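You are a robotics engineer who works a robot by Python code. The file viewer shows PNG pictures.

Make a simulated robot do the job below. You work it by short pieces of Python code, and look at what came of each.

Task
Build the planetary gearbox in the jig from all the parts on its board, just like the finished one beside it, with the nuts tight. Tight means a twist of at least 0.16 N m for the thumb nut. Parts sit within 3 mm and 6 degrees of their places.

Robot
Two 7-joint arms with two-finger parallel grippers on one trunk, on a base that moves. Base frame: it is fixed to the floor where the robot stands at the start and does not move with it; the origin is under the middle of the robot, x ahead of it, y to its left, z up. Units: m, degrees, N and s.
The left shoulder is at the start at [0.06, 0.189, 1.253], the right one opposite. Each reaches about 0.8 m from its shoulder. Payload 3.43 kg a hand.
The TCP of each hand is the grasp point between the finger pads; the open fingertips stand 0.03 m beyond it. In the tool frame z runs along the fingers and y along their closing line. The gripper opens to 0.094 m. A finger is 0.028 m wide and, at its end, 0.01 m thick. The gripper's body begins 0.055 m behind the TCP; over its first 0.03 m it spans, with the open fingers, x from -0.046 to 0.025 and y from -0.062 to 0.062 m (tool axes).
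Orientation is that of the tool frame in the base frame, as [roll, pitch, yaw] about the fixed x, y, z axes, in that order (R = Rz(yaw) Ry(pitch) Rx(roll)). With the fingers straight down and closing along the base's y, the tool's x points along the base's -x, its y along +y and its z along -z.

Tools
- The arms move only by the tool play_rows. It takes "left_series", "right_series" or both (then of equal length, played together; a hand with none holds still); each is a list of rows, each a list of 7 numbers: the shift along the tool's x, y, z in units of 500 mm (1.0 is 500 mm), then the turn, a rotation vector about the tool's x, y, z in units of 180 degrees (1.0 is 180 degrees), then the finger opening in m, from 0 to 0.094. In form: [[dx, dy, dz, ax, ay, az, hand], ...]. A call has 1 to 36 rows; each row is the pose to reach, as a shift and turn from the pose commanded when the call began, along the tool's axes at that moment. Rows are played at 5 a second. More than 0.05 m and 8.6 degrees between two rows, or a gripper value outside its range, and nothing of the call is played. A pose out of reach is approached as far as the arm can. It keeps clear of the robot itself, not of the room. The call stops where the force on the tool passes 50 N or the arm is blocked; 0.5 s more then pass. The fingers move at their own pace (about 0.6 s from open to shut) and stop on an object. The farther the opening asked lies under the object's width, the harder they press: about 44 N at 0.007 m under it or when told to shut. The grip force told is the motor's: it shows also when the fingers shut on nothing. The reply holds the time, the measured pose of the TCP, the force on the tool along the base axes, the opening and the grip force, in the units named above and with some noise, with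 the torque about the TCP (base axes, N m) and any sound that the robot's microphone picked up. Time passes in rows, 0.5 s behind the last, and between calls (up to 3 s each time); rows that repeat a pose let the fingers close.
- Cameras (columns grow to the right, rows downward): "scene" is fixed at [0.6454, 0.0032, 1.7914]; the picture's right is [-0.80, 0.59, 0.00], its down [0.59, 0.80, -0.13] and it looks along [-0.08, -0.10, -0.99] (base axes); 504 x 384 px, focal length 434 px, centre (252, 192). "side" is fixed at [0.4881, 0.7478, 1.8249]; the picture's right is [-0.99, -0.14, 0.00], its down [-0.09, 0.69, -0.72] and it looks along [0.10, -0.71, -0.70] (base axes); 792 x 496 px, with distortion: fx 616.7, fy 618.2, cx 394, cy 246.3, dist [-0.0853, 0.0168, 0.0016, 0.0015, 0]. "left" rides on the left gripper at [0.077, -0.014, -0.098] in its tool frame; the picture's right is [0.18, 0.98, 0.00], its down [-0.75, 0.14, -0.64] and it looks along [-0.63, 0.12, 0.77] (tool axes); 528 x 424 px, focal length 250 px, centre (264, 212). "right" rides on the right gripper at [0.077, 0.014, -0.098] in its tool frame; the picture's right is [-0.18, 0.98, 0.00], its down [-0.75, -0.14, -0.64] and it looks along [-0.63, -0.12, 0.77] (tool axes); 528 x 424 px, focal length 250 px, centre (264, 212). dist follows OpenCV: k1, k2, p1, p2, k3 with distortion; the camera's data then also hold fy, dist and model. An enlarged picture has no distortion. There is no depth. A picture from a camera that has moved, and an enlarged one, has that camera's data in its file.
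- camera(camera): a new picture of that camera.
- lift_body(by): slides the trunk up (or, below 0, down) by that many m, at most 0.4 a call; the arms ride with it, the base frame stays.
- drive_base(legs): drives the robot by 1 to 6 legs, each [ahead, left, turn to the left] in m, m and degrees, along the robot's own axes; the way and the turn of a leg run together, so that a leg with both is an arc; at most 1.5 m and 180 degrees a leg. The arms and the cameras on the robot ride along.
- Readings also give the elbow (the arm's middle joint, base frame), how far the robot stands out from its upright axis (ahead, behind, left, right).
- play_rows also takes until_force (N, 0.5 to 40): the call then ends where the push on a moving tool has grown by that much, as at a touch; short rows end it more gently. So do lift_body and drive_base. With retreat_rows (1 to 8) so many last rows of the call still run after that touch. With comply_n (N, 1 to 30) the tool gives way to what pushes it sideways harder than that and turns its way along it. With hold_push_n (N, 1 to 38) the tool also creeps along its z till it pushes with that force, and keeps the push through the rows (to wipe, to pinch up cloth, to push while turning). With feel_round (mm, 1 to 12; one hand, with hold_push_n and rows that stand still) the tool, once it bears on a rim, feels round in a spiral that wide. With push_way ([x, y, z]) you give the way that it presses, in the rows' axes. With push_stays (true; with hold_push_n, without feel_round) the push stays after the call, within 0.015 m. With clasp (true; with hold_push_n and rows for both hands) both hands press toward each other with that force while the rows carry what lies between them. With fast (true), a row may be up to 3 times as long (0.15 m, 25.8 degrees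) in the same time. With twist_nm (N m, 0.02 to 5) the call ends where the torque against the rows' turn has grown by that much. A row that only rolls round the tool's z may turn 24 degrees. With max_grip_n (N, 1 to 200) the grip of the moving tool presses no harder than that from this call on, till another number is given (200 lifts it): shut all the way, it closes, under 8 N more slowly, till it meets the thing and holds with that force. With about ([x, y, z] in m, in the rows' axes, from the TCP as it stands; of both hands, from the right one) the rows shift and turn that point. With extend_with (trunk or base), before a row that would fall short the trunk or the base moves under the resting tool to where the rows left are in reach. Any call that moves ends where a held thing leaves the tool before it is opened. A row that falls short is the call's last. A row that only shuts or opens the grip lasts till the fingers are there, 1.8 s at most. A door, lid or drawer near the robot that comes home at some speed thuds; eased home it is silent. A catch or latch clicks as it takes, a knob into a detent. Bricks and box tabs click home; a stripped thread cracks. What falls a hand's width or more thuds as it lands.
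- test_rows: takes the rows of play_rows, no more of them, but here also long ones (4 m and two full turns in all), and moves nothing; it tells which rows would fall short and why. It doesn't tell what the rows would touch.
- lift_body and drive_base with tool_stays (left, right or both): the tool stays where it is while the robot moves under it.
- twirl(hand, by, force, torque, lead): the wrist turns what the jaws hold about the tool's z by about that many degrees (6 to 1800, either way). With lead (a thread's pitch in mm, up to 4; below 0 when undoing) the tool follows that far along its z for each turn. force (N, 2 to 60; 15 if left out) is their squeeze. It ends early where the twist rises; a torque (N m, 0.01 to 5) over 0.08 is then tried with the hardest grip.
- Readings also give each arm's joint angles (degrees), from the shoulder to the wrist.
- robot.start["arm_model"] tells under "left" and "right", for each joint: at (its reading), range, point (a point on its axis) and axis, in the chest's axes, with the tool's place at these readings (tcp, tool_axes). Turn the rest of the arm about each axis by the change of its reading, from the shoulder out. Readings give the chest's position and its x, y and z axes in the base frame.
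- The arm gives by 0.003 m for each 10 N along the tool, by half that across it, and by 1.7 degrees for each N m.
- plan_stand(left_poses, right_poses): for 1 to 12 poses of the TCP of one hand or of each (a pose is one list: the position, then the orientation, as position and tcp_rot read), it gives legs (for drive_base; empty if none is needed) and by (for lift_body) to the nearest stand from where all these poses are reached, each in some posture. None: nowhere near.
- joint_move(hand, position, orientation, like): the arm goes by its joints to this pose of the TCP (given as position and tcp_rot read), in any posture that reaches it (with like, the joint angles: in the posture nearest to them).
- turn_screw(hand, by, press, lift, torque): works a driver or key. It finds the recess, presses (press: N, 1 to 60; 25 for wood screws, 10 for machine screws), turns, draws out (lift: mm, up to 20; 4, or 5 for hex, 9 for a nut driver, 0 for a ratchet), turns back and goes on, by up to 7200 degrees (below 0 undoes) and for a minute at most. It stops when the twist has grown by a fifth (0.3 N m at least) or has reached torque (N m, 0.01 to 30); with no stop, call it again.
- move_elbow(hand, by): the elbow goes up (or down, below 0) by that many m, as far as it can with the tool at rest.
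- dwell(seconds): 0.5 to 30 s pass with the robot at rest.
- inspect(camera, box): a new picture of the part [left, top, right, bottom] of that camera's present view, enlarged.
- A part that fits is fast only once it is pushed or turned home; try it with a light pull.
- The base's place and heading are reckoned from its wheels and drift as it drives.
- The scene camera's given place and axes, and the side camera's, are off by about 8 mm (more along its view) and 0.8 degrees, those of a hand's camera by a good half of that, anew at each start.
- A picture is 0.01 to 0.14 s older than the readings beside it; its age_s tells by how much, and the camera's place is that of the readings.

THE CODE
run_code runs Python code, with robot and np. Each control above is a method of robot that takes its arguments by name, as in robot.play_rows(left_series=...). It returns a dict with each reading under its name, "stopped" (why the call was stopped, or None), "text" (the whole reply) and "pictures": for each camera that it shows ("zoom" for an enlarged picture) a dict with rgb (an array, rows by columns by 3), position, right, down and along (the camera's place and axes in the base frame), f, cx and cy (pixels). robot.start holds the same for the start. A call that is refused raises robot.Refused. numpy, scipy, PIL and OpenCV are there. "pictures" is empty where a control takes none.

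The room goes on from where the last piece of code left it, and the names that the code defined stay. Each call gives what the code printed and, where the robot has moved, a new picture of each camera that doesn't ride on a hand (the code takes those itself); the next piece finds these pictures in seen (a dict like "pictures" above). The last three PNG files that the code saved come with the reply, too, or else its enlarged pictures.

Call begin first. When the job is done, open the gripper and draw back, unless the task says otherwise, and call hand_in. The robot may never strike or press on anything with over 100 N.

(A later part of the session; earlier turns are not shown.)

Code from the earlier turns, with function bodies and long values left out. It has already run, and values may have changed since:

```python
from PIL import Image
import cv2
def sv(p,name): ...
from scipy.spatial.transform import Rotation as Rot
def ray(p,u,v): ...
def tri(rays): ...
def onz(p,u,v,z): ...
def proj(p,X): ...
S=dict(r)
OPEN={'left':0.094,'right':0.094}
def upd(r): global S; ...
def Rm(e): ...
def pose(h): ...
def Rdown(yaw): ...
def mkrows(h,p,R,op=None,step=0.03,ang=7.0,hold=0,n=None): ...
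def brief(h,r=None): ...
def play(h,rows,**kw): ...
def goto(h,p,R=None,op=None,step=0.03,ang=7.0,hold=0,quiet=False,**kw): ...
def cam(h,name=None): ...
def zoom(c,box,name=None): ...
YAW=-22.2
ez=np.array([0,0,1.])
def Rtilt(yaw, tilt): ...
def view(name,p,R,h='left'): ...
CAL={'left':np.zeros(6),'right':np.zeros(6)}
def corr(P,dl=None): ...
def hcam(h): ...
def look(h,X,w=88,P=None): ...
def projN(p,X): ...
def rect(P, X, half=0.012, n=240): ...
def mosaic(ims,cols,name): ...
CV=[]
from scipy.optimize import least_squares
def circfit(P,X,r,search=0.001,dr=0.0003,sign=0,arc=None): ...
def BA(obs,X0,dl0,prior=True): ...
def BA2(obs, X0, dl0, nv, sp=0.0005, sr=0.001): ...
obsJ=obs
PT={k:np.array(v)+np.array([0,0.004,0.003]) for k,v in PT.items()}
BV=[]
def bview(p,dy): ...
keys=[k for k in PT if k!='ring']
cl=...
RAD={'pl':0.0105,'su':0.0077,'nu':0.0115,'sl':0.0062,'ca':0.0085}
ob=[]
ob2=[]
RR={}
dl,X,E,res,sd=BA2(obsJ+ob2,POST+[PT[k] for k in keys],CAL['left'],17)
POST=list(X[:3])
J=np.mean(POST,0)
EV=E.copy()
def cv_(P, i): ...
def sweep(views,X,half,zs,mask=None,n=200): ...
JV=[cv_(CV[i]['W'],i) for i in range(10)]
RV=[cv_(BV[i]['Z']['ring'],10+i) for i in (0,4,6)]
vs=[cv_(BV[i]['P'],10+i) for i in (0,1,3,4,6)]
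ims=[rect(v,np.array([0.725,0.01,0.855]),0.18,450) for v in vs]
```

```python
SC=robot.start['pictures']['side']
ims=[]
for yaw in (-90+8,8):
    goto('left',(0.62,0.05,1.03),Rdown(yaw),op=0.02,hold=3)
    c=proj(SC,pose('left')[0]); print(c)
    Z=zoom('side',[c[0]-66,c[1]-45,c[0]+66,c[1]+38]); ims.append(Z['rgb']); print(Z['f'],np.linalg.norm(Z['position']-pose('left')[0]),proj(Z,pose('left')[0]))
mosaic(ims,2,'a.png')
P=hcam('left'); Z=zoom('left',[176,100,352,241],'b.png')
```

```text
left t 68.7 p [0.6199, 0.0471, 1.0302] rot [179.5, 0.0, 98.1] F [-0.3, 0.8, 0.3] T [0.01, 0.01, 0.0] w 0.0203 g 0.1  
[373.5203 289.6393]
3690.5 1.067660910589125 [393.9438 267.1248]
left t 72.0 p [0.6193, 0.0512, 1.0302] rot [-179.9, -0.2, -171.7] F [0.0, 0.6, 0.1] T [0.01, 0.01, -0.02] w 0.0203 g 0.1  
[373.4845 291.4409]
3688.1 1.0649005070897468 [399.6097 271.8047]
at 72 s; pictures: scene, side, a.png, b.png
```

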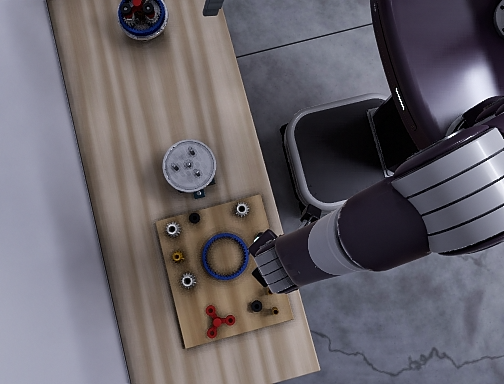

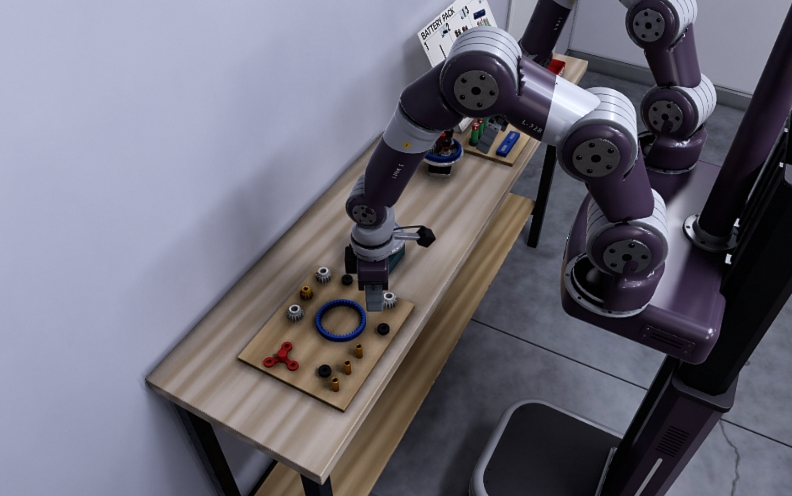

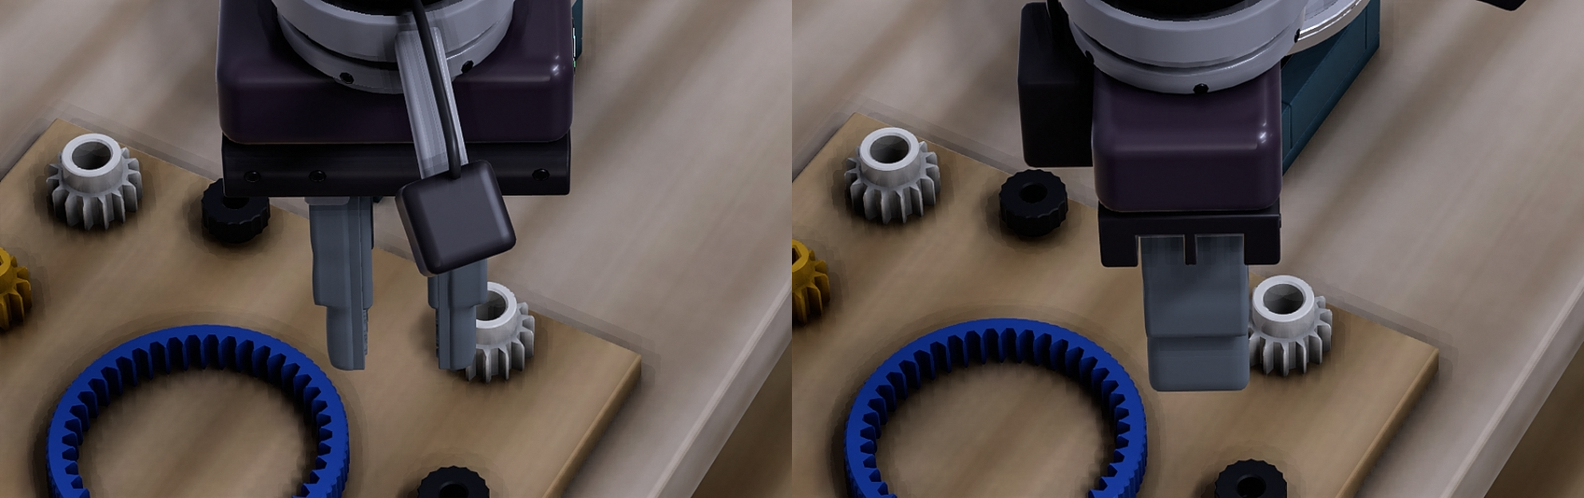

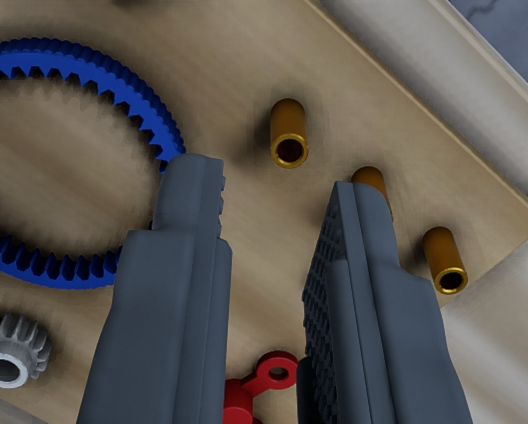

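```python
def fine(h,p,R=None,op=None,tol=0.0004,tries=4,quiet=False):
    for i in range(tries):
        goto(h,p,R,op,hold=2,quiet=True)
        e=np.linalg.norm(pose(h)[0]-p); ea=0 if R is None else np.degrees(np.linalg.norm(Rot.from_matrix(pose(h)[1].T@R).as_rotvec()))
        if S['stopped'] or (e<tol and ea<0.25): break
    if not quiet: print('tries',i+1,end=' '); brief(h)
def down(h,d,f=4,step=0.002,**kw):
    n=int(min(36,max(1,np.ceil(abs(d)/step))))
    r=play(h,[[0,0,d*i/n/0.5,0,0,0,OPEN[h]] for i in range(1,n+1)],until_force=f,**kw); brief(h); return r
goto('left',(0.70,-0.004,0.96),Rdown(YAW),op=0.004)
fine('left',np.array([0.70,-0.004,0.902]),Rdown(YAW))
Z0=hcam('left'); p_before=pose('left')
r=down('left',0.022,f=3,step=0.001); print(r['text'])
r=upd(robot.dwell(seconds=1)); brief('left')
Z1=hcam('left'); p_touch=pose('left'); sv(Z1,'a.png')
```

```text
left t 73.5 p [0.7024, -0.0049, 0.9583] rot [-179.9, -0.2, 157.3] F [0.2, -0.7, -0.6] T [-0.01, 0.0, 0.02] w 0.0044 g 0.0  
tries 4 left t 76.7 p [0.6976, -0.0026, 0.9031] rot [-179.7, 0.1, 157.6] F [-0.2, -0.6, 0.2] T [0.04, -0.02, 0.01] w 0.0044 g 0.1  
left t 80.2 p [0.7003, -0.0019, 0.8909] rot [-179.7, 0.1, 157.6] F [-0.2, 0.5, 1.5] T [0.04, -0.03, -0.01] w 0.0044 g 0.1 STOP: stopped in row 15 (left hand): the force on the tool changed by as much as was asked; the commanded pose now lies on the row's line, as far along as the tool got
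time: 80.2
left_position: [0.7003, -0.0019, 0.8909]
left_tcp_rot: [-179.7, 0.1, 157.6]
left_force: [-0.2, 0.5, 1.5]
left_wrist_torque: [0.04, -0.03, -0.01]
left_gripper_width: 0.0044
left_finger_force: 0.1
left_joint angles: [9.4, 60.3, 22.9, 69.7, 0.7, 26.9, -10.4]
left_elbow: [0.5465, 0.0327, 1.3224]
right_position: [0.4179, -0.4481, 1.0495]
right_tcp_rot: [179.9, 16.1, 157.6]
right_force: [1.1, -0.5, 1.3]
right_wrist_torque: [0.01, 0.02, 0.01]
right_gripper_width: 0.0939
right_finger_force: 0.1
right_joint angles: [12.9, 27.7, 12.4, 125.2, 107.3, 3.8, -119.6]
right_elbow: [0.2765, -0.3655, 1.4984]
left joints allow a turn about the tool's z of: [160.0, -180.0]
trunk travel left (down, up): [-0.833, 0.157]
robot x, y, heading: [0.1302, -0.0505, -22.2]
stands out: [0.557, 0.249, 0.31, 0.319]
chest position: [0.1303, -0.0537, 1.2601]
chest axes: [[0.926, -0.3776, -0.0021], [0.3776, 0.926, -0.0001], [0.0019, -0.0007, 1.0]]
stopped in row 15 (left hand): the force on the tool changed by as much as was asked; the commanded pose now lies on the row's line, as far along as the tool got
left t 81.2 p [0.7002, -0.0021, 0.8909] rot [-179.7, 0.1, 157.6] F [-0.6, 1.0, -1.5] T [0.01, 0.0, 0.0] w 0.0044 g 0.0
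at 81 s; pictures: scene, side, a.png
```

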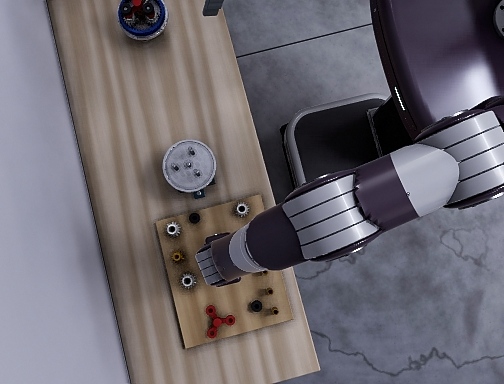

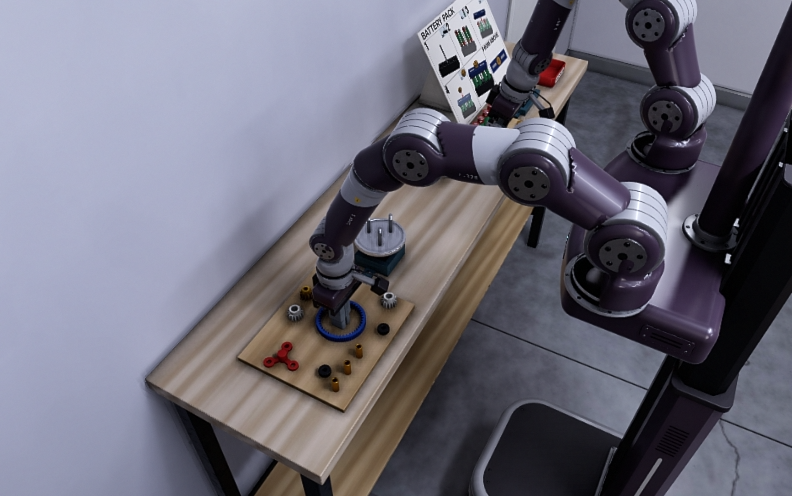

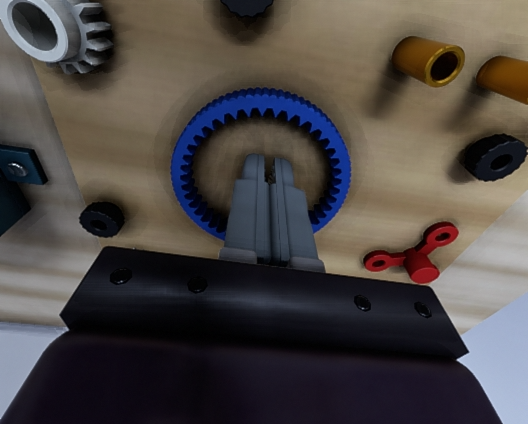

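```python
def step(h,d,rv=(0,0,0),op=None,n=1,hold=2,**kw):
    # d, rv (deg) in base axes, relative to the commanded pose
    R0=pose(h)[1]; dd=R0.T@np.array(d,float); rr=R0.T@np.radians(rv); op=OPEN[h] if op is None else op
    rows=[[float(x) for x in list(dd*i/n/0.5)+list(rr*i/n/np.pi)+[op]] for i in range(1,n+1)]
    return play(h,rows+[rows[-1]]*hold,**kw)
for i in range(4):
    step('left',(0,0,-0.0007),hold=4); brief('left')
step('left',(0,0,0.05),n=3); brief('left')
p0=pose('left')[0]; c=np.zeros(3)
for d in [(0,0,0),(.001,0,0),(.001,0,0),(.001,0,0),(.001,0,0),(-.001,0,0),(-.001,0,0),(-.001,0,0),(-.001,0,0),(0,.001,0),(0,.001,0),(0,.001,0),(0,-.001,0),(0,-.001,0),(0,-.001,0),(0,0,-.002),(0,0,-.002),(0,0,.002),(0,0,.002)]:
    step('left',d,hold=3); c+=d
    print(c*1e3,(pose('left')[0]-p0)*1e3,S['left_tcp_rot'],S['chest position'])
```

```text
left t 82.3 p [0.7002, -0.0021, 0.8909] rot [-179.7, 0.1, 157.6] F [0.0, 0.8, 0.5] T [-0.03, 0.0, 0.01] w 0.0044 g 0.1  
left t 83.4 p [0.7006, -0.0024, 0.8908] rot [-179.8, 0.1, 157.6] F [1.3, 1.3, 2.0] T [0.09, 0.01, 0.02] w 0.0044 g 0.6  
left t 84.5 p [0.6998, -0.0029, 0.8926] rot [-179.9, 0.1, 157.4] F [-0.6, 0.9, 4.0] T [0.1, 0.01, 0.02] w 0.0045 g 1.1  
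left t 85.6 p [0.6998, -0.0028, 0.8926] rot [-179.8, 0.1, 157.4] F [-0.2, -0.2, 4.1] T [0.04, 0.04, 0.02] w 0.0044 g 0.1  
left t 86.7 p [0.7004, -0.003, 0.9381] rot [-179.9, -0.1, 157.4] F [-0.2, 0.1, -0.4] T [0.0, 0.01, 0.0] w 0.0044 g 0.0  
[0. 0. 0.] [0.2 0.2 0.1] [-179.9, -0.1, 157.4] [0.1302, -0.0537, 1.2601]
[1. 0. 0.] [ 1.7 -0.4  0.4] [-179.9, -0.1, 157.4] [0.1302, -0.0537, 1.2601]
[2. 0. 0.] [ 2.1  0.6 -0.4] [-179.9, -0.1, 157.4] [0.1302, -0.0537, 1.2601]
[3. 0. 0.] [ 2.1 -2.1  1.9] [-179.9, -0.1, 157.4] [0.1302, -0.0537, 1.2601]
[4. 0. 0.] [ 3.6  0.4 -1.4] [-179.9, -0.1, 157.4] [0.1303, -0.0537, 1.2601]
[3. 0. 0.] [ 3.6  0.4 -1.3] [-179.9, -0.1, 157.4] [0.1303, -0.0537, 1.2601]
[2. 0. 0.] [2.8 0.7 0.6] [-179.9, -0.1, 157.4] [0.1303, -0.0537, 1.2601]
[1. 0. 0.] [0.8 1.  0. ] [-179.9, -0.1, 157.4] [0.1303, -0.0537, 1.2601]
[0. 0. 0.] [ 1.5 -1.   0.1] [-179.9, -0.1, 157.4] [0.1302, -0.0537, 1.2601]
[0. 1. 0.] [-0.5  0.5  0.5] [-179.9, -0.1, 157.4] [0.1303, -0.0537, 1.2601]
[0. 2. 0.] [-0.4  0.8  0.6] [-179.9, -0.1, 157.4] [0.1302, -0.0537, 1.2601]
[0. 3. 0.] [0.  1.3 1.3] [-179.9, -0.1, 157.4] [0.1303, -0.0537, 1.2601]
[0. 2. 0.] [-1.   0.8  0.3] [-179.9, -0.1, 157.4] [0.1303, -0.0537, 1.2601]
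[0. 1. 0.] [-0.7  1.3  1. ] [-179.9, -0.1, 157.4] [0.1302, -0.0537, 1.2601]
[0. 0. 0.] [ 0.2 -0.6  2.2] [-179.9, -0.1, 157.4] [0.1303, -0.0537, 1.2601]
[ 0.  0. -2.] [ 0.2 -1.8 -0.5] [-179.9, -0.1, 157.4] [0.1302, -0.0538, 1.2601]
[ 0.  0. -4.] [ 0.7 -1.8 -3.1] [-179.9, -0.1, 157.4] [0.1302, -0.0537, 1.2601]
[ 0.  0. -2.] [ 1.1  0.2 -0.5] [-179.9, -0.1, 157.4] [0.1303, -0.0537, 1.2601]
[0. 0. 0.] [ 0.9  1.  -0.1] [-179.9, -0.1, 157.4] [0.1303, -0.0537, 1.2601]
at 104 s; pictures: scene, side
```

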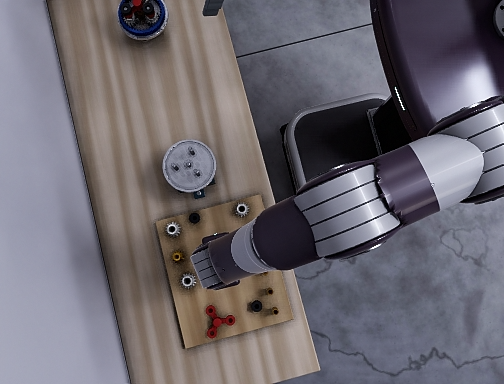

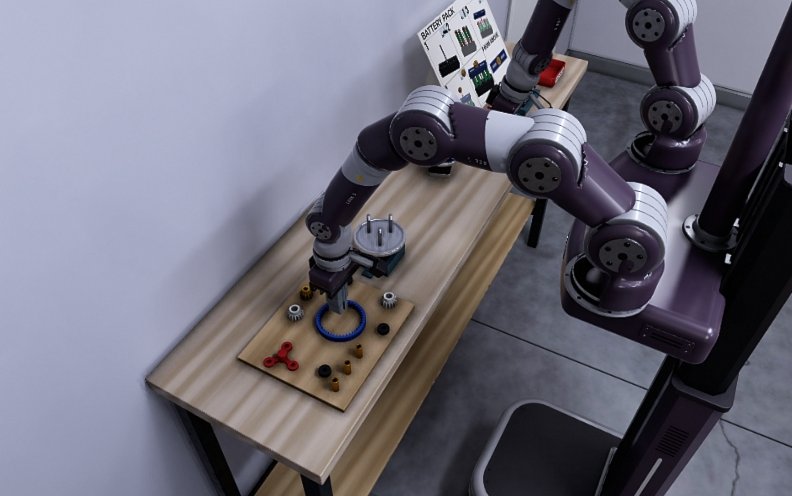

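```python
AM=robot.start['arm_model']
def FK(h,r=None):
    r=r or S; m=AM[h]; q=np.radians(np.array(r[h+'_joint angles'])-np.array(m['at']))
    R=np.eye(3); t=np.zeros(3)
    for a,p,qq in zip(m['axis'],m['point'],q):
        a=np.array(a)/np.linalg.norm(a); p=np.array(p); Ri=Rot.from_rotvec(a*qq).as_matrix()
        t=t+R@(p-Ri@p); R=R@Ri
    C=np.array(r['chest axes']); 
    T=np.array(m['tool_axes']).T
    Cm=C if abs(np.degrees(np.arctan2(C[1,0],C[0,0]))-r['robot x, y, heading'][2])<2 else C.T
    Ro=Cm@R@T; U,_,Vt=np.linalg.svd(Ro)
    return np.array(r['chest position'])+Cm@(R@np.array(m['tcp'])+t),U@Vt
def eul(R): return Rot.from_matrix(R).as_euler('xyz',degrees=True)
print(FK('left')[0],eul(FK('left')[1]),pose('left')[0],S['left_tcp_rot'],S['chest axes'])
goto('left',(0.70,-0.01,1.03),Rdown(YAW),op=0.05)
goto('left',(J[0],J[1],1.02),Rdown(YAW),hold=2)
def pnp_posts(h='left'):
    P=hcam(h); rs=[]
    for X in POST:
        Z=look(h,X,P=P); Xc,rr,sc=circfit(Z,X,0.003,0.003,0); C=corr(Z); rs.append((C,proj(C,Xc)))
    def f(t): return np.concatenate([proj(C,X-t*1e-3)-uv for (C,uv),X in zip(rs,POST)])
    o=least_squares(f,np.zeros(3)); return o.x*1e-3,np.abs(o.fun).max()
c=np.zeros(3); base=None
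for d in [(0,0,0),(.001,0,0),(.001,0,0),(.001,0,0),(-.001,0,0),(-.001,0,0),(-.001,0,0),(0,.001,0),(0,.001,0),(0,-.001,0),(0,-.001,0),(0,0,-.002),(0,0,.002),(.0003,0,0),(0,.0003,0)]:
    step('left',d,hold=3); c+=d
    t,e=pnp_posts(); pv=pose('left')[0]+t
    if base is None: base=pv; p0=pose('left')[0]; f0=FK('left')[0]; print(base,p0,f0)
    print(c*1e3,'vis',np.round((pv-base)*1e3,2),round(e,1),'read',np.round((pose('left')[0]-base)*1e3,1),'fk',np.round((FK('left')[0]-f0)*1e3,1),S['left_tcp_rot'],np.round(eul(FK('left')[1]),2))
```

```text
[ 0.6993 -0.0023  0.9401] [-179.8274    0.0977  157.4669] [ 0.7013 -0.002   0.938 ] [-179.9, -0.1, 157.4] [[0.926, -0.3775, -0.0021], [0.3776, 0.926, 0.0], [0.0019, -0.0008, 1.0]]
left t 105.2 p [0.6992, -0.011, 1.0283] rot [-179.9, 0.1, 157.8] F [0.4, 0.2, 0.0] T [0.0, 0.01, 0.04] w 0.0496 g 0.0  
left t 107.9 p [0.651, -0.2014, 1.0236] rot [-179.9, 0.1, 157.8] F [1.0, 0.7, 0.2] T [0.02, 0.01, -0.03] w 0.0496 g 0.1  
[ 0.6512 -0.2016  1.0232] [ 0.651  -0.2015  1.0236] [ 0.6505 -0.2001  1.0242]
[0. 0. 0.] vis [0. 0. 0.] 0.3 read [-0.2  0.1  0.4] fk [0. 0. 0.] [-179.9, 0.1, 157.8] [-179.9     0.24  157.99]
[1. 0. 0.] vis [0.   0.1  0.01] 0.3 read [-0.2  0.2  0.4] fk [ 0. -0.  0.] [-179.9, 0.1, 157.8] [-179.9     0.24  157.99]
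[2. 0. 0.] vis [ 1.57  1.51 -0.89] 0.4 read [1.6 0.2 0.2] fk [1.3 0.1 0.1] [-179.9, 0.1, 157.8] [-179.9     0.24  157.99]
[3. 0. 0.] vis [ 1.7   1.49 -0.91] 0.4 read [1.7 0.2 0.2] fk [ 1.   0.3 -0.8] [-179.9, 0.1, 157.8] [-179.92    0.14  157.99]
[2. 0. 0.] vis [ 1.7   1.49 -0.89] 0.4 read [1.7 0.2 0.2] fk [1.3 0.1 0.1] [-179.9, 0.1, 157.8] [-179.9     0.24  157.99]
[1. 0. 0.] vis [-0.46  0.15 -1.69] 0.2 read [-0.9 -0.1 -1.6] fk [-0.9 -0.4 -1. ] [-179.9, 0.1, 157.8] [-179.9     0.24  157.89]
[0. 0. 0.] vis [-1.91  1.32  0.65] 0.2 read [-1.  -0.1 -0.1] fk [-1.5  0.1 -0.7] [-179.9, 0.1, 157.8] [-179.9     0.24  157.99]
[0. 1. 0.] vis [-1.93  1.34  0.67] 0.3 read [-1.  -0.1 -0.1] fk [-1.6  0.1 -0.6] [-179.9, 0.1, 157.8] [-179.9     0.24  157.99]
[0. 2. 0.] vis [-0.09  1.16 -0.41] 0.3 read [-0.8  0.7 -0.2] fk [-1.4  1.1 -1.7] [-179.9, 0.1, 157.8] [-179.9     0.24  157.89]
[0. 1. 0.] vis [-1.65  0.34 -2.28] 0.3 read [-2.9 -0.2 -2.4] fk [-2.2  0.7 -1.7] [-179.9, 0.1, 157.8] [-179.92    0.14  158.  ]
[0. 0. 0.] vis [-2.53 -1.08 -0.29] 0.3 read [-2.2 -1.6 -0.9] fk [-2.6 -1.3 -0.7] [-179.9, 0.1, 157.8] [-179.9     0.24  157.9 ]
[ 0.  0. -2.] vis [-2.26 -1.11 -1.46] 0.4 read [-2.  -1.4 -1.5] fk [-2.3 -1.5 -2.5] [-179.9, 0.1, 157.8] [-179.9     0.24  157.99]
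[0. 0. 0.] vis [-3.06 -0.94 -1.97] 0.3 read [-1.9 -1.2 -1.6] fk [-2.2 -1.6 -1.7] [-179.9, 0.1, 157.8] [-179.9     0.24  157.89]
[0.3 0.  0. ] vis [-3.08 -0.83 -1.96] 0.3 read [-1.9 -1.1 -1.6] fk [-2.2 -1.6 -1.6] [-179.9, 0.1, 157.8] [-179.9     0.24  157.89]
[0.3 0.3 0. ] vis [-3.09 -0.83 -1.96] 0.3 read [-1.9 -1.1 -1.6] fk [-2.2 -1.6 -1.6] [-179.9, 0.1, 157.8] [-179.9     0.24  157.89]
at 121 s; pictures: scene, side, 328_zoom.png, 329_zoom.png, 330_zoom.png
```

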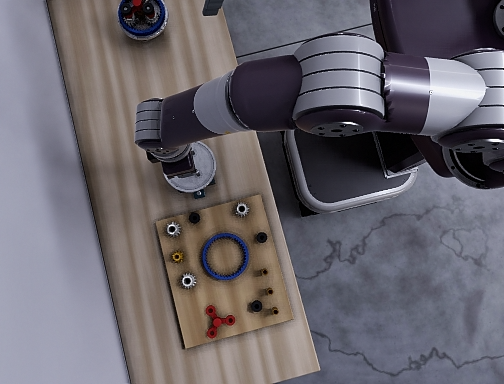

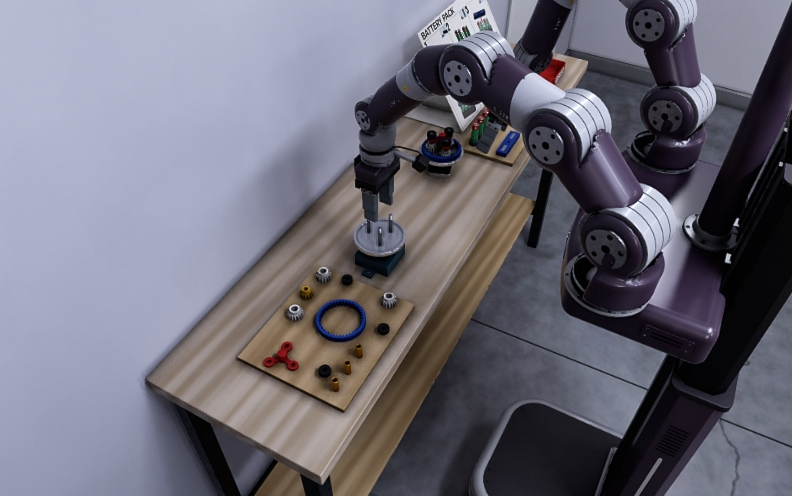

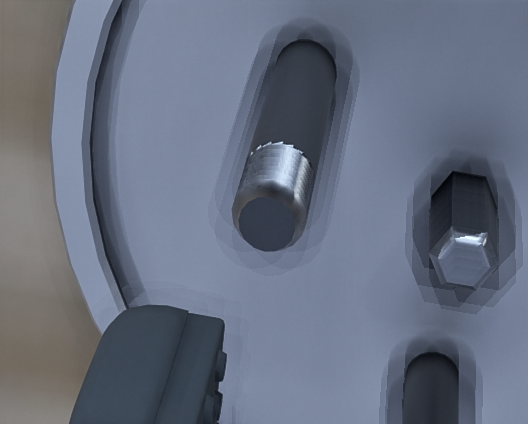

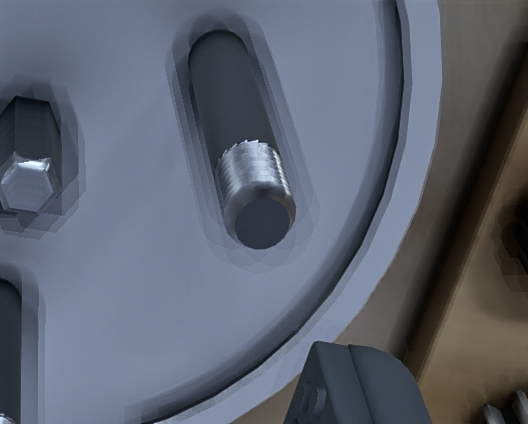

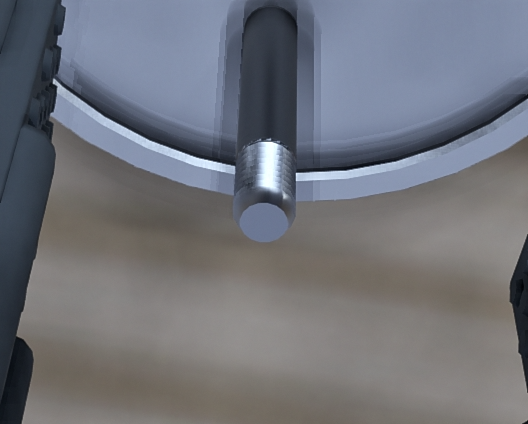

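```python
def tiny(): Image.new('RGB',(8,8)).save('t.png')
def vis():
    t,e=pnp_posts(); return pose('left')[0]+t
base=vis(); c=np.zeros(3)
def rep(tag): 
    v=vis(); print(tag,np.round(c*1e3,1),'err',np.round((v-base-c)*1e3,2),'read-vis',np.round((pose('left')[0]-v)*1e3,1),S['time'])
for d in [(0,0,.01),(0,0,-.01),(0,0,.01),(0,0,-.01)]:
    step('left',d,hold=3); c+=d; rep('1row')
for d in [(0,0,.01),(0,0,-.01),(0,0,.01),(0,0,-.01)]:
    step('left',d,n=20,hold=3); c+=d; rep('20row')
for d in [(0,0,.01),(0,0,-.01),(0,0,.01),(0,0,-.01)]:
    step('left',d,n=3,hold=3,until_force=5); c+=d; rep('until')
for d in [(.0005,0,0)]*8:
    step('left',d,hold=3); c+=d; rep('half')
for d in [(0,0,0)]*2:
    step('left',d,hold=10); c+=d; rep('still')
tiny()
```

```text
1row [ 0.  0. 10.] err [ 3.81 -1.72 -1.11] read-vis [-0.7  0.9  1.7] 122.3
1row [0. 0. 0.] err [2.33 0.74 0.36] read-vis [-0.6 -0.6 -0.4] 123.2
1row [ 0.  0. 10.] err [ 1.05  0.02 -1.08] read-vis [ 0.8 -0.5  0.6] 124.4
1row [0. 0. 0.] err [ 4.76 -0.54 -1.52] read-vis [-1.3  0.8  1.1] 125.3
20row [ 0.  0. 10.] err [ 2.88  1.09 -1.23] read-vis [-0.5 -0.8  0.1] 130.0
20row [0. 0. 0.] err [0.8  0.01 0.99] read-vis [ 0.6  0.  -0. ] 134.7
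20row [ 0.  0. 10.] err [ 2.67 -1.95  0.84] read-vis [-0.9  0.7  0.2] 139.4
20row [0. 0. 0.] err [2.42 0.45 2.15] read-vis [-0.3 -0.7 -0.5] 144.1
until [ 0.  0. 10.] err [3.9  0.41 0.89] read-vis [-1.9 -0.6  0.3] 145.5
until [0. 0. 0.] err [1.82 1.5  0.58] read-vis [-0.5  0.4  0.7] 146.9
until [ 0.  0. 10.] err [-0.37  0.9   1.12] read-vis [ 1.  -0.3  0.5] 148.3
until [0. 0. 0.] err [1.99 2.55 2.28] read-vis [-1.  -0.8 -0.4] 149.7
half [0.5 0.  0. ] err [1.8  2.24 1.61] read-vis [-0.6 -0.8 -0.2] 150.6
half [1. 0. 0.] err [3.13 1.88 0.91] read-vis [-1.5 -1.  -0.7] 151.5
half [1.5 0.  0. ] err [2.82 1.39 1.87] read-vis [-1.6 -1.  -0.8] 152.4
half [2. 0. 0.] err [ 2.66  1.91 -0.13] read-vis [-0.9 -1.1  0.4] 153.3
half [2.5 0.  0. ] err [ 2.07  1.92 -0.12] read-vis [-0.8 -1.1  0.4] 154.2
half [3. 0. 0.] err [0.82 2.02 1.52] read-vis [-0.1 -0.1 -0.1] 155.1
half [3.5 0.  0. ] err [2.4  0.29 1.67] read-vis [-0.4  0.1 -0.7] 156.0
half [4. 0. 0.] err [1.85 0.32 1.69] read-vis [-0.3  0.1 -0.7] 156.9
still [4. 0. 0.] err [1.85 0.32 1.7 ] read-vis [-0.3  0.1 -0.7] 159.2
still [4. 0. 0.] err [1.85 0.32 1.71] read-vis [-0.3  0.1 -0.7] 161.5
at 162 s; pictures: scene, side, t.png
```

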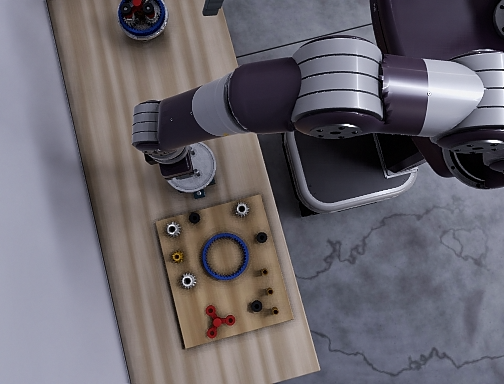

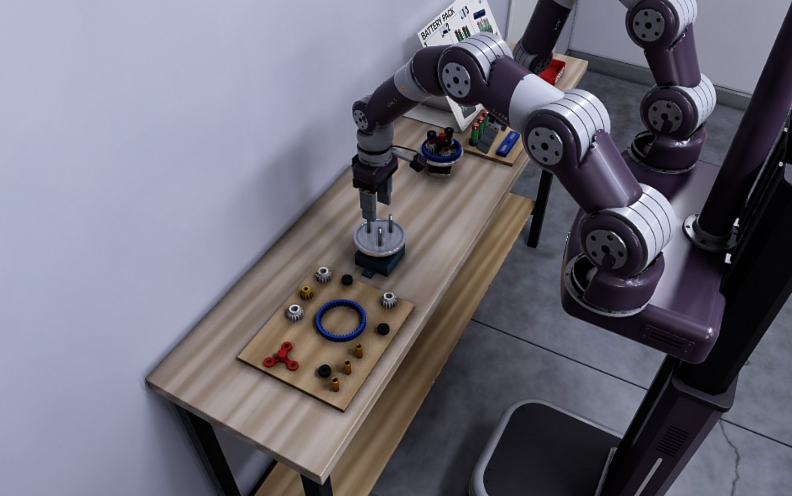

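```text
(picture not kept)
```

```python
base=vis(); c=np.zeros(3)
for dz,kw in [(.01,{}),(-.01,{}),(.01,dict(until_force=5)),(-.005,dict(until_force=5)),(-.002,dict(until_force=5)),(-.001,{}),(-.002,{})]:
    r=upd(robot.lift_body(by=dz,**kw)); c+=(0,0,dz); rep('lift'); print(r['stopped'],r['chest position'])
# pure roll about the tool's z
for a in (1,1,-2,5,-5):
    step('left',(0,0,0),rv=(0,0,a),hold=3); rep('roll'); print(S['left_tcp_rot'],np.round(eul(FK('left')[1]),2))
for op in (0.04,0.05):
    step('left',(0,0,0),op=op,hold=3); rep('grip')
tiny()
```

```text
lift [ 0.  0. 10.] err [ 1.52 -0.75 -3.62] read-vis [-1.4  0.1  2.6] 162.4
None [0.1305, -0.0542, 1.2688]
lift [0. 0. 0.] err [-1.49 -0.61 -0.9 ] read-vis [ 0.4 -0.3 -0. ] 163.3
None [0.13, -0.0548, 1.2614]
lift [ 0.  0. 10.] err [0.16 1.09 0.49] read-vis [-0.9 -0.6 -0.2] 164.5
None [0.1298, -0.0542, 1.2683]
lift [0. 0. 5.] err [ 0.27  2.19 -1.77] read-vis [-0.2 -1.   0.4] 165.5
None [0.1299, -0.0543, 1.2682]
lift [0. 0. 3.] err [-0.7   0.86 -0.71] read-vis [ 0.1 -0.9  0.4] 166.4
None [0.1305, -0.055, 1.2634]
lift [0. 0. 2.] err [ 1.71 -0.52  0.53] read-vis [-1.4  0.3  0.3] 167.0
None [0.1305, -0.055, 1.2634]
lift [0. 0. 0.] err [-0.79  0.89 -2.93] read-vis [ 0.1 -0.1  1.3] 167.8
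None [0.1302, -0.0536, 1.2632]
roll [0. 0. 0.] err [ 0.36  1.32 -2.28] read-vis [ 0.3 -0.2  0.6] 168.6
[-180.0, 0.0, 158.8] [179.96  -0.03 158.72]
roll [0. 0. 0.] err [-1.43  1.64  0.28] read-vis [ 0.1 -0.2 -0.2] 169.5
[179.9, -0.2, 159.7] [179.93  -0.13 159.82]
roll [0. 0. 0.] err [-1.7  -0.14  0.4 ] read-vis [ 0.4 -0.4 -0.4] 170.4
[179.7, -0.3, 158.0] [179.81  -0.31 157.85]
roll [0. 0. 0.] err [ 0.68 -0.32  0.46] read-vis [ 0.7  0.9 -0.5] 171.3
[179.9, -0.1, 162.4] [179.89  -0.01 162.55]
roll [0. 0. 0.] err [ 0.56 -0.11 -2.42] read-vis [-0.9  0.8 -0.4] 172.2
[179.8, -0.2, 157.7] [179.82   0.   157.68]
grip [0. 0. 0.] err [ 0.57 -0.59 -2.43] read-vis [-0.9  0.9 -0.4] 173.4
grip [0. 0. 0.] err [ 0.73 -0.76 -0.58] read-vis [-0.6  0.7 -0.9] 174.6
at 175 s; pictures: scene, side, t.png
```

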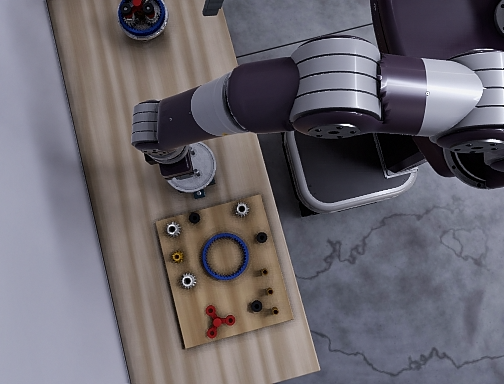

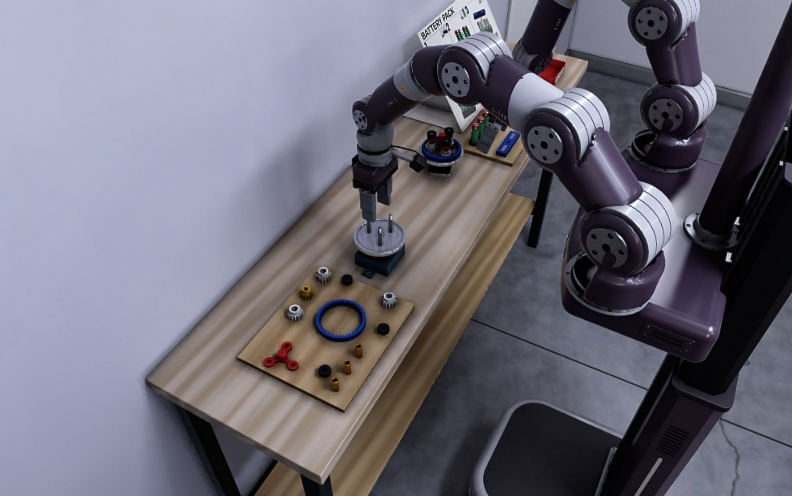

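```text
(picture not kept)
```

```python
LM={'p0':(POST[0],0.003),'p1':(POST[1],0.003),'p2':(POST[2],0.003)}
for k in keys: LM[k]=(PT[k].copy(),{'pl':0.01064,'su':0.008,'nu':0.0116,'sl':0.00652,'ca':0.0088}[k[:2]])
def pnp(names,P=None,h='left',zoomed=True,search=0.003,show=None):
    P=P or hcam(h); rs=[];ims=[]
    for k in names:
        X,r=LM[k]; Z=look(h,X,P=P) if zoomed else P
        Xc,rr,sc=circfit(Z,X,r,search,0); C=corr(Z); rs.append((C,proj(C,Xc),X))
        if show:
            im=rect(Z,Xc,0.014,140).copy(); cv2.circle(im,(69*16+8,69*16+8),int(rr/2e-4*16),(0,255,0),1,cv2.LINE_AA,4); ims.append(im)
    def f(t): return np.concatenate([(proj(C,X-t*1e-3)-uv)/C['f']*np.linalg.norm(X-C['position'])*1e3 for C,uv,X in rs])
    o=least_squares(f,np.zeros(3))
    if show: mosaic(ims,len(ims),show)
    return o.x*1e-3,np.abs(o.fun).max()
t,e=pnp(['sl1','nut1','nut3','car','pl2'],P=Z1,zoomed=False,show='a.png'); print(t,e,p_touch[0]+t)
t,e=pnp(['sl1','nut1','nut3','car'],P=Z1,zoomed=False); print(t,e,p_touch[0]+t)
# angles
def polar(C,X,r0,r1,nr=20,nt=720):
    th=np.linspace(0,2*np.pi,nt,endpoint=False); rr=np.linspace(r0,r1,nr)
    G=np.stack([X[0]+rr[:,None]*np.cos(th),X[1]+rr[:,None]*np.sin(th),np.full((nr,nt),X[2])],-1)
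    u,v=projN(C,G)
    return cv2.remap(np.ascontiguousarray(C['rgb']),(u-0.5).astype(np.float32),(v-0.5).astype(np.float32),cv2.INTER_LINEAR).astype(np.float32)
def fuse(views,X,half,n):
    return np.median(np.array([rect(C,np.array(X),half,n) for C in views]),0).astype(np.uint8)
ims=[fuse(JV,(J[0],J[1],0.9364),0.007,400),fuse(JV,(J[0],J[1],0.918),0.007,400)]
vs=[cv_(BV[i]['Z']['sun'],10+i) for i in cl['sun']]
ims+=[fuse(vs,PT['sun'],0.009,400),fuse(vs,(*PT['sun'][:2],0.8723),0.018,400)]
mosaic(ims,4,'b.png')
```

```text
[-0.0004 -0.0004 -0.0013] 0.24676320558024814 [ 0.6998 -0.0025  0.8896]
[-0.0004 -0.0003 -0.0014] 0.28388291446099356 [ 0.6998 -0.0024  0.8895]
at 175 s; pictures: a.png, b.png
```

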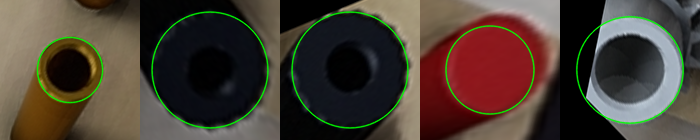

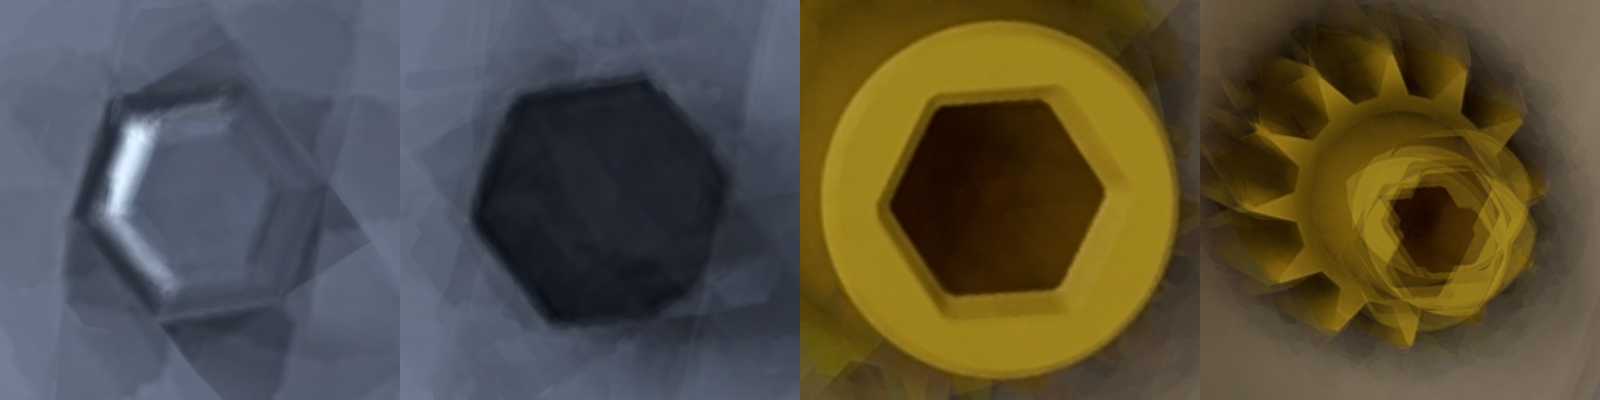

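```python
TIP=0.0315
CMD={}
def cmd_reset(h,sd=0.0008):
    p,R=pose(h); CMD[h]=dict(p=p,R=FK(h)[1],P=np.ones(3)*sd**2,last=p)
def cmd_obs(h):
    C=CMD[h]; p,R=pose(h)
    if np.linalg.norm(p-C['last'])<0.0003: return
    C['last']=p
    inn=p-C['p']
    if np.abs(inn).max()>0.004: print('!! reading far from commanded',inn*1e3); C['P']=C['P']+0.002**2
    K=C['P']/(C['P']+0.0008**2); C['p']=C['p']+K*inn; C['P']=(1-K)*C['P']
    Rf=Rot.from_matrix([R,FK(h)[1]]).mean().as_matrix()
    C['R']=C['R']@Rot.from_rotvec(0.25*Rot.from_matrix(C['R'].T@Rf).as_rotvec()).as_matrix()
def crow(h,p,R,op):
    C=CMD[h]; d=C['R'].T@(np.array(p)-C['p']); rv=Rot.from_matrix(C['R'].T@R).as_rotvec()
    return d,rv
def mv(h,p=None,R=None,op=None,step=0.03,ang=7.0,hold=2,free=True,quiet=False,**kw):
    C=CMD[h]; p=C['p'] if p is None else np.array(p,float); R=C['R'] if R is None else R; op=OPEN[h] if op is None else op
    d,rv=crow(h,p,R,op)
    n=int(max(1,np.ceil(np.linalg.norm(d)/step),np.ceil(np.degrees(np.linalg.norm(rv))/ang))); n=min(n,36-hold)
    rows=[[float(x) for x in list(d*i/n/0.5)+list(rv*i/n/np.pi)+[op]] for i in range(1,n+1)]
    r=play(h,rows+[rows[-1]]*hold,**kw)
    short=[l for l in r['text'].split('\n') if 'short' in l or 'reach' in l or 'sound' in l or 'heard' in l]
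    if short: print(short)
    if r['stopped']:
        u=(p-C['p']); L=np.linalg.norm(u)
        if L>1e-6 and 'as much as was asked' in r['stopped']:
            u/=L; s=(pose(h)[0]-C['p'])@u; C['p']=C['p']+u*s; C['P']=C['P']+(u*0.0012)**2
            C['R']=C['R']@Rot.from_rotvec(rv*np.clip(s/L,0,1)).as_matrix()
        else: cmd_reset(h,0.0012)
    else:
        C['P']=C['P']+(0.00008+0.002*np.linalg.norm(d))**2; C['p']=p.copy(); C['R']=R.copy()
        if free: cmd_obs(h)
    if not quiet or r['stopped']: brief(h)
    return r
def extra(r):
    known=('time','left_','right_','trunk','robot x','stands','chest','left joints','right joints')
    print([l for l in r['text'].split('\n') if not l.startswith(known)])
cmd_reset('left'); cmd_reset('right')
Rp=Rdown(-24.4); OFFS=0.0085
g=PT['sun']-Rp[:,0]*OFFS
mv('left',(0.70,-0.15,1.04),Rp,op=0.036)
mv('left',(g[0],g[1],1.0),Rp)
mv('left',(g[0],g[1],0.95),Rp)
mv('left',(g[0],g[1],0.925),Rp)
t,e=pnp(['sun','pl3','pl1'],show='b.png'); print('vis',pose('left')[0]+t,e,'cmd',CMD['left']['p'])
sv(hcam('left'),'a.png')
```

```text
left t 175.9 p [0.6987, -0.1529, 1.0391] rot [-179.7, -0.1, 156.0] F [-0.5, -0.2, -1.0] T [-0.03, 0.01, -0.01] w 0.0355 g 0.1  
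!! reading far from commanded [-2.4207  5.4341 -0.3   ]
left t 177.7 p [0.7892, -0.0633, 0.9997] rot [-179.8, 0.2, 155.8] F [-0.5, -0.7, -0.1] T [0.01, 0.02, -0.02] w 0.0355 g 0.0  
left t 179.5 p [0.7922, -0.069, 0.9512] rot [-179.8, 0.2, 155.8] F [-0.2, 0.5, 0.0] T [-0.01, 0.01, 0.0] w 0.0355 g 0.1  
left t 180.5 p [0.7928, -0.0706, 0.9246] rot [-179.8, 0.2, 155.8] F [-0.5, -0.1, 0.4] T [-0.01, -0.05, -0.01] w 0.0355 g 0.1  
vis [ 0.7936 -0.0715  0.9235] 0.09780328754789547 cmd [ 0.792  -0.0694  0.9249]
at 181 s; pictures: scene, side, b.png, a.png
```

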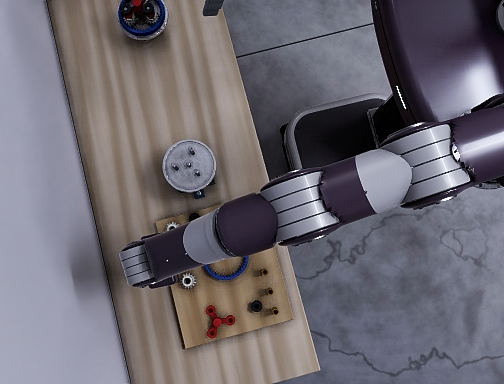

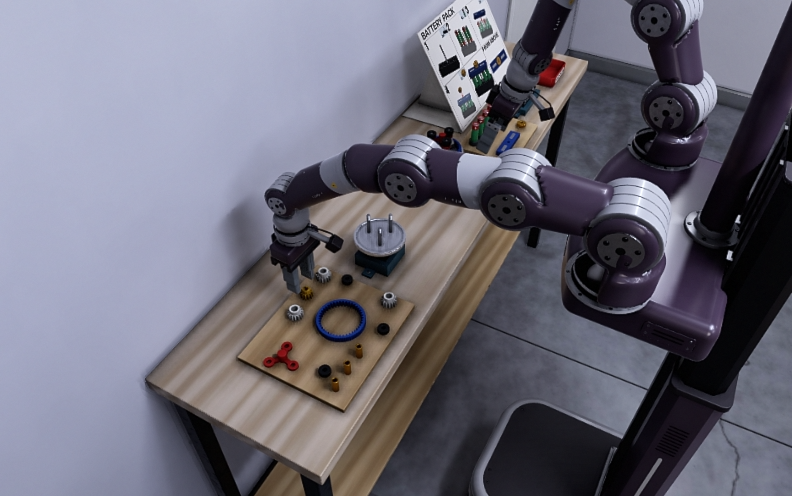

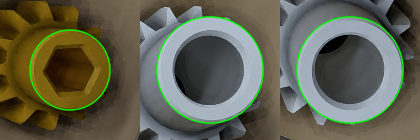

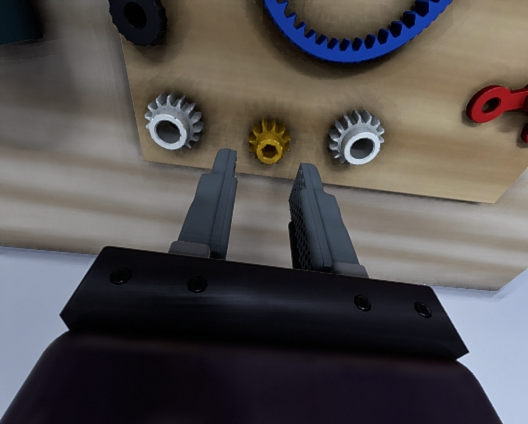

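```python
def visp(names,h='left',**kw):
    t,e=pnp(names,h=h,**kw)
    if e>0.4: print('pnp residual',e)
    return pose(h)[0]+t
def hop(h,p,R=None,up=0.002,op=None,**kw):
    C=CMD[h]; R=C['R'] if R is None else R; op=OPEN[h] if op is None else op
    rows=[]
    for q in (np.array(p)+up*ez,p,p,p):
        d,rv=crow(h,q,R,op); rows.append([float(x) for x in list(d/0.5)+list(rv/np.pi)+[op]])
    r=play(h,rows,**kw); C['p']=np.array(p,float); C['R']=R.copy(); C['P']=C['P']+0.00012**2
    if r['stopped']: brief(h); cmd_reset(h,0.0012)
    return r
def land(h,p,R,meas,tol=(0.001,0.001,0.0007),tries=14,up=0.002):
    # meas() gives the true TCP place; retry until it lies within tol (tool axes)
    p=np.array(p,float); log=[]
    for i in range(tries):
        v=meas(); e=R.T@(v-p); log.append(np.round(e*1e3,1).tolist())
        if np.all(np.abs(e)<np.array(tol)): print('landed',log); return True
        C=CMD[h]; free=np.linalg.norm(S[h+'_force'])<2.5
        if free: cmd_obs(h)
        hop(h,p,R,up)
    print('not landed',log); return False
tgt=np.array([g[0],g[1],0.8737+TIP])
mv('left',tgt+0.006*ez,Rp,op=0.030)
mv('left',tgt,Rp)
land('left',tgt,Rp,lambda:visp(['sun','pl3','pl1']),tol=(0.0012,0.0012,0.0007)); brief('left')
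Z=look('left',PT['sun'],w=130); sv(Z,'a.png')
```

```text
left t 181.4 p [0.7917, -0.0695, 0.912] rot [-179.9, 0.1, 155.3] F [-0.7, -0.3, 0.0] T [0.01, 0.01, 0.02] w 0.0294 g 0.1  
left t 182.2 p [0.7921, -0.0704, 0.9048] rot [-179.9, 0.1, 155.3] F [0.5, 0.2, 0.2] T [0.04, -0.03, -0.01] w 0.0294 g 0.1  
landed [[-1.3, -2.6, 1.0], [-0.2, -0.4, 0.8], [-0.7, -0.7, 0.5]]
left t 184.2 p [0.7925, -0.0691, 0.9066] rot [-179.9, -0.1, 155.7] F [0.1, 0.5, -0.5] T [-0.01, 0.03, -0.01] w 0.0294 g 0.0
at 184 s; pictures: scene, side, a.png
```

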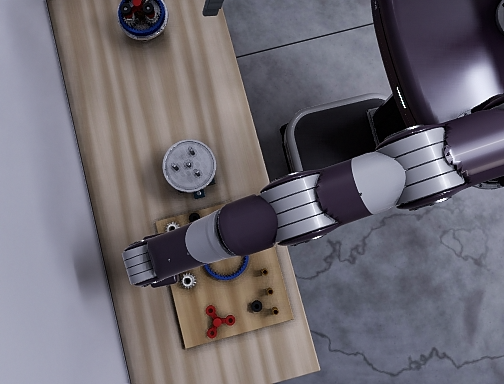

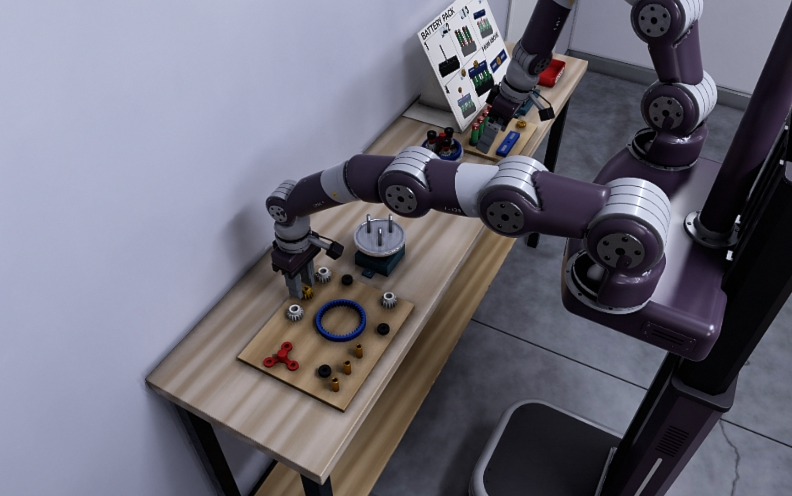

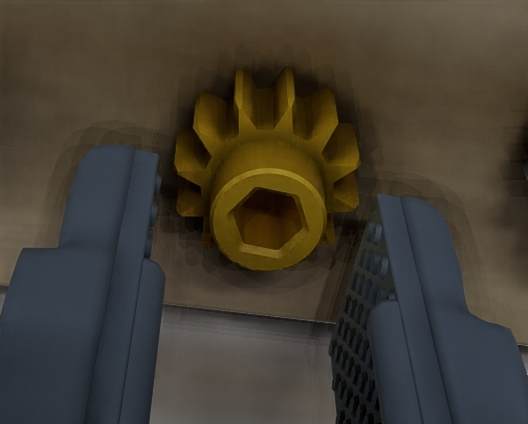

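```python
def grip(h,op=0.0,force=None,n=2):
    kw={} if force is None else dict(max_grip_n=force)
    r=play(h,[[0,0,0,0,0,0,op]]*n,**kw); brief(h); return r
def inhand(h,X0,r,search=0.002,show=None,w=88):
    # X0: guess in the tool frame; returns the circle's centre in the tool frame at X0's depth
    P=hcam(h); p,R=pose(h); Z=look(h,p+R@X0,w=w,P=P); T=toolcam(Z,h)
    Xq=np.array([-X0[0],X0[1],-X0[2]])
    Xc,rr,sc=circfit(T,Xq,r,search,0.0002)
    if show:
        im=rect(T,Xc,0.02,400).copy(); cv2.circle(im,(199*16+8,199*16+8),int(rr/1e-4*16),(0,255,0),1,cv2.LINE_AA,4); mosaic([im,Z['rgb']],2,show)
    return np.array([-Xc[0],Xc[1],-Xc[2]]),rr,T
def toolcam(Z,h):
    # camera in a tool-fixed frame whose axes are (-x, y, -z) of the tool
    p,R=pose(h); C=corr(Z); M=np.diag([-1,1,-1])@R.T
    return dict(position=M@(C['position']-p),right=M@C['right'],down=M@C['down'],along=M@C['along'],f=C['f'],cx=C['cx'],cy=C['cy'],rgb=C['rgb'])
grip('left',0.0,30,3)
v=visp(['pl3','pl1','nut1']); print(v)
zt=v[2]-PT['sun'][2]
print(inhand('left',np.array([0.009,0,zt]),0.008)[:2])
mv('left',CMD['left']['p']+0.03*ez,step=0.01)
HX,rr,T=inhand('left',np.array([0.009,0,zt]),0.008,show='a.png'); print(HX,rr)
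```

```text
left t 185.6 p [0.792, -0.069, 0.9065] rot [-179.8, -0.1, 155.7] F [0.5, 0.5, 0.7] T [-0.03, 0.03, 0.0] w 0.0148 g 28.3  
[ 0.7926 -0.0699  0.9058]
(array([0.0101, 0.0002, 0.0248]), np.float64(0.007983557145468142))
left t 186.8 p [0.7928, -0.0698, 0.9369] rot [-179.8, -0.1, 155.7] F [1.0, 0.0, -0.8] T [-0.01, -0.03, 0.03] w 0.0148 g 28.2  
[0.0104 0.0008 0.0248] 0.00804599881883755
at 187 s; pictures: scene, side, a.png
```

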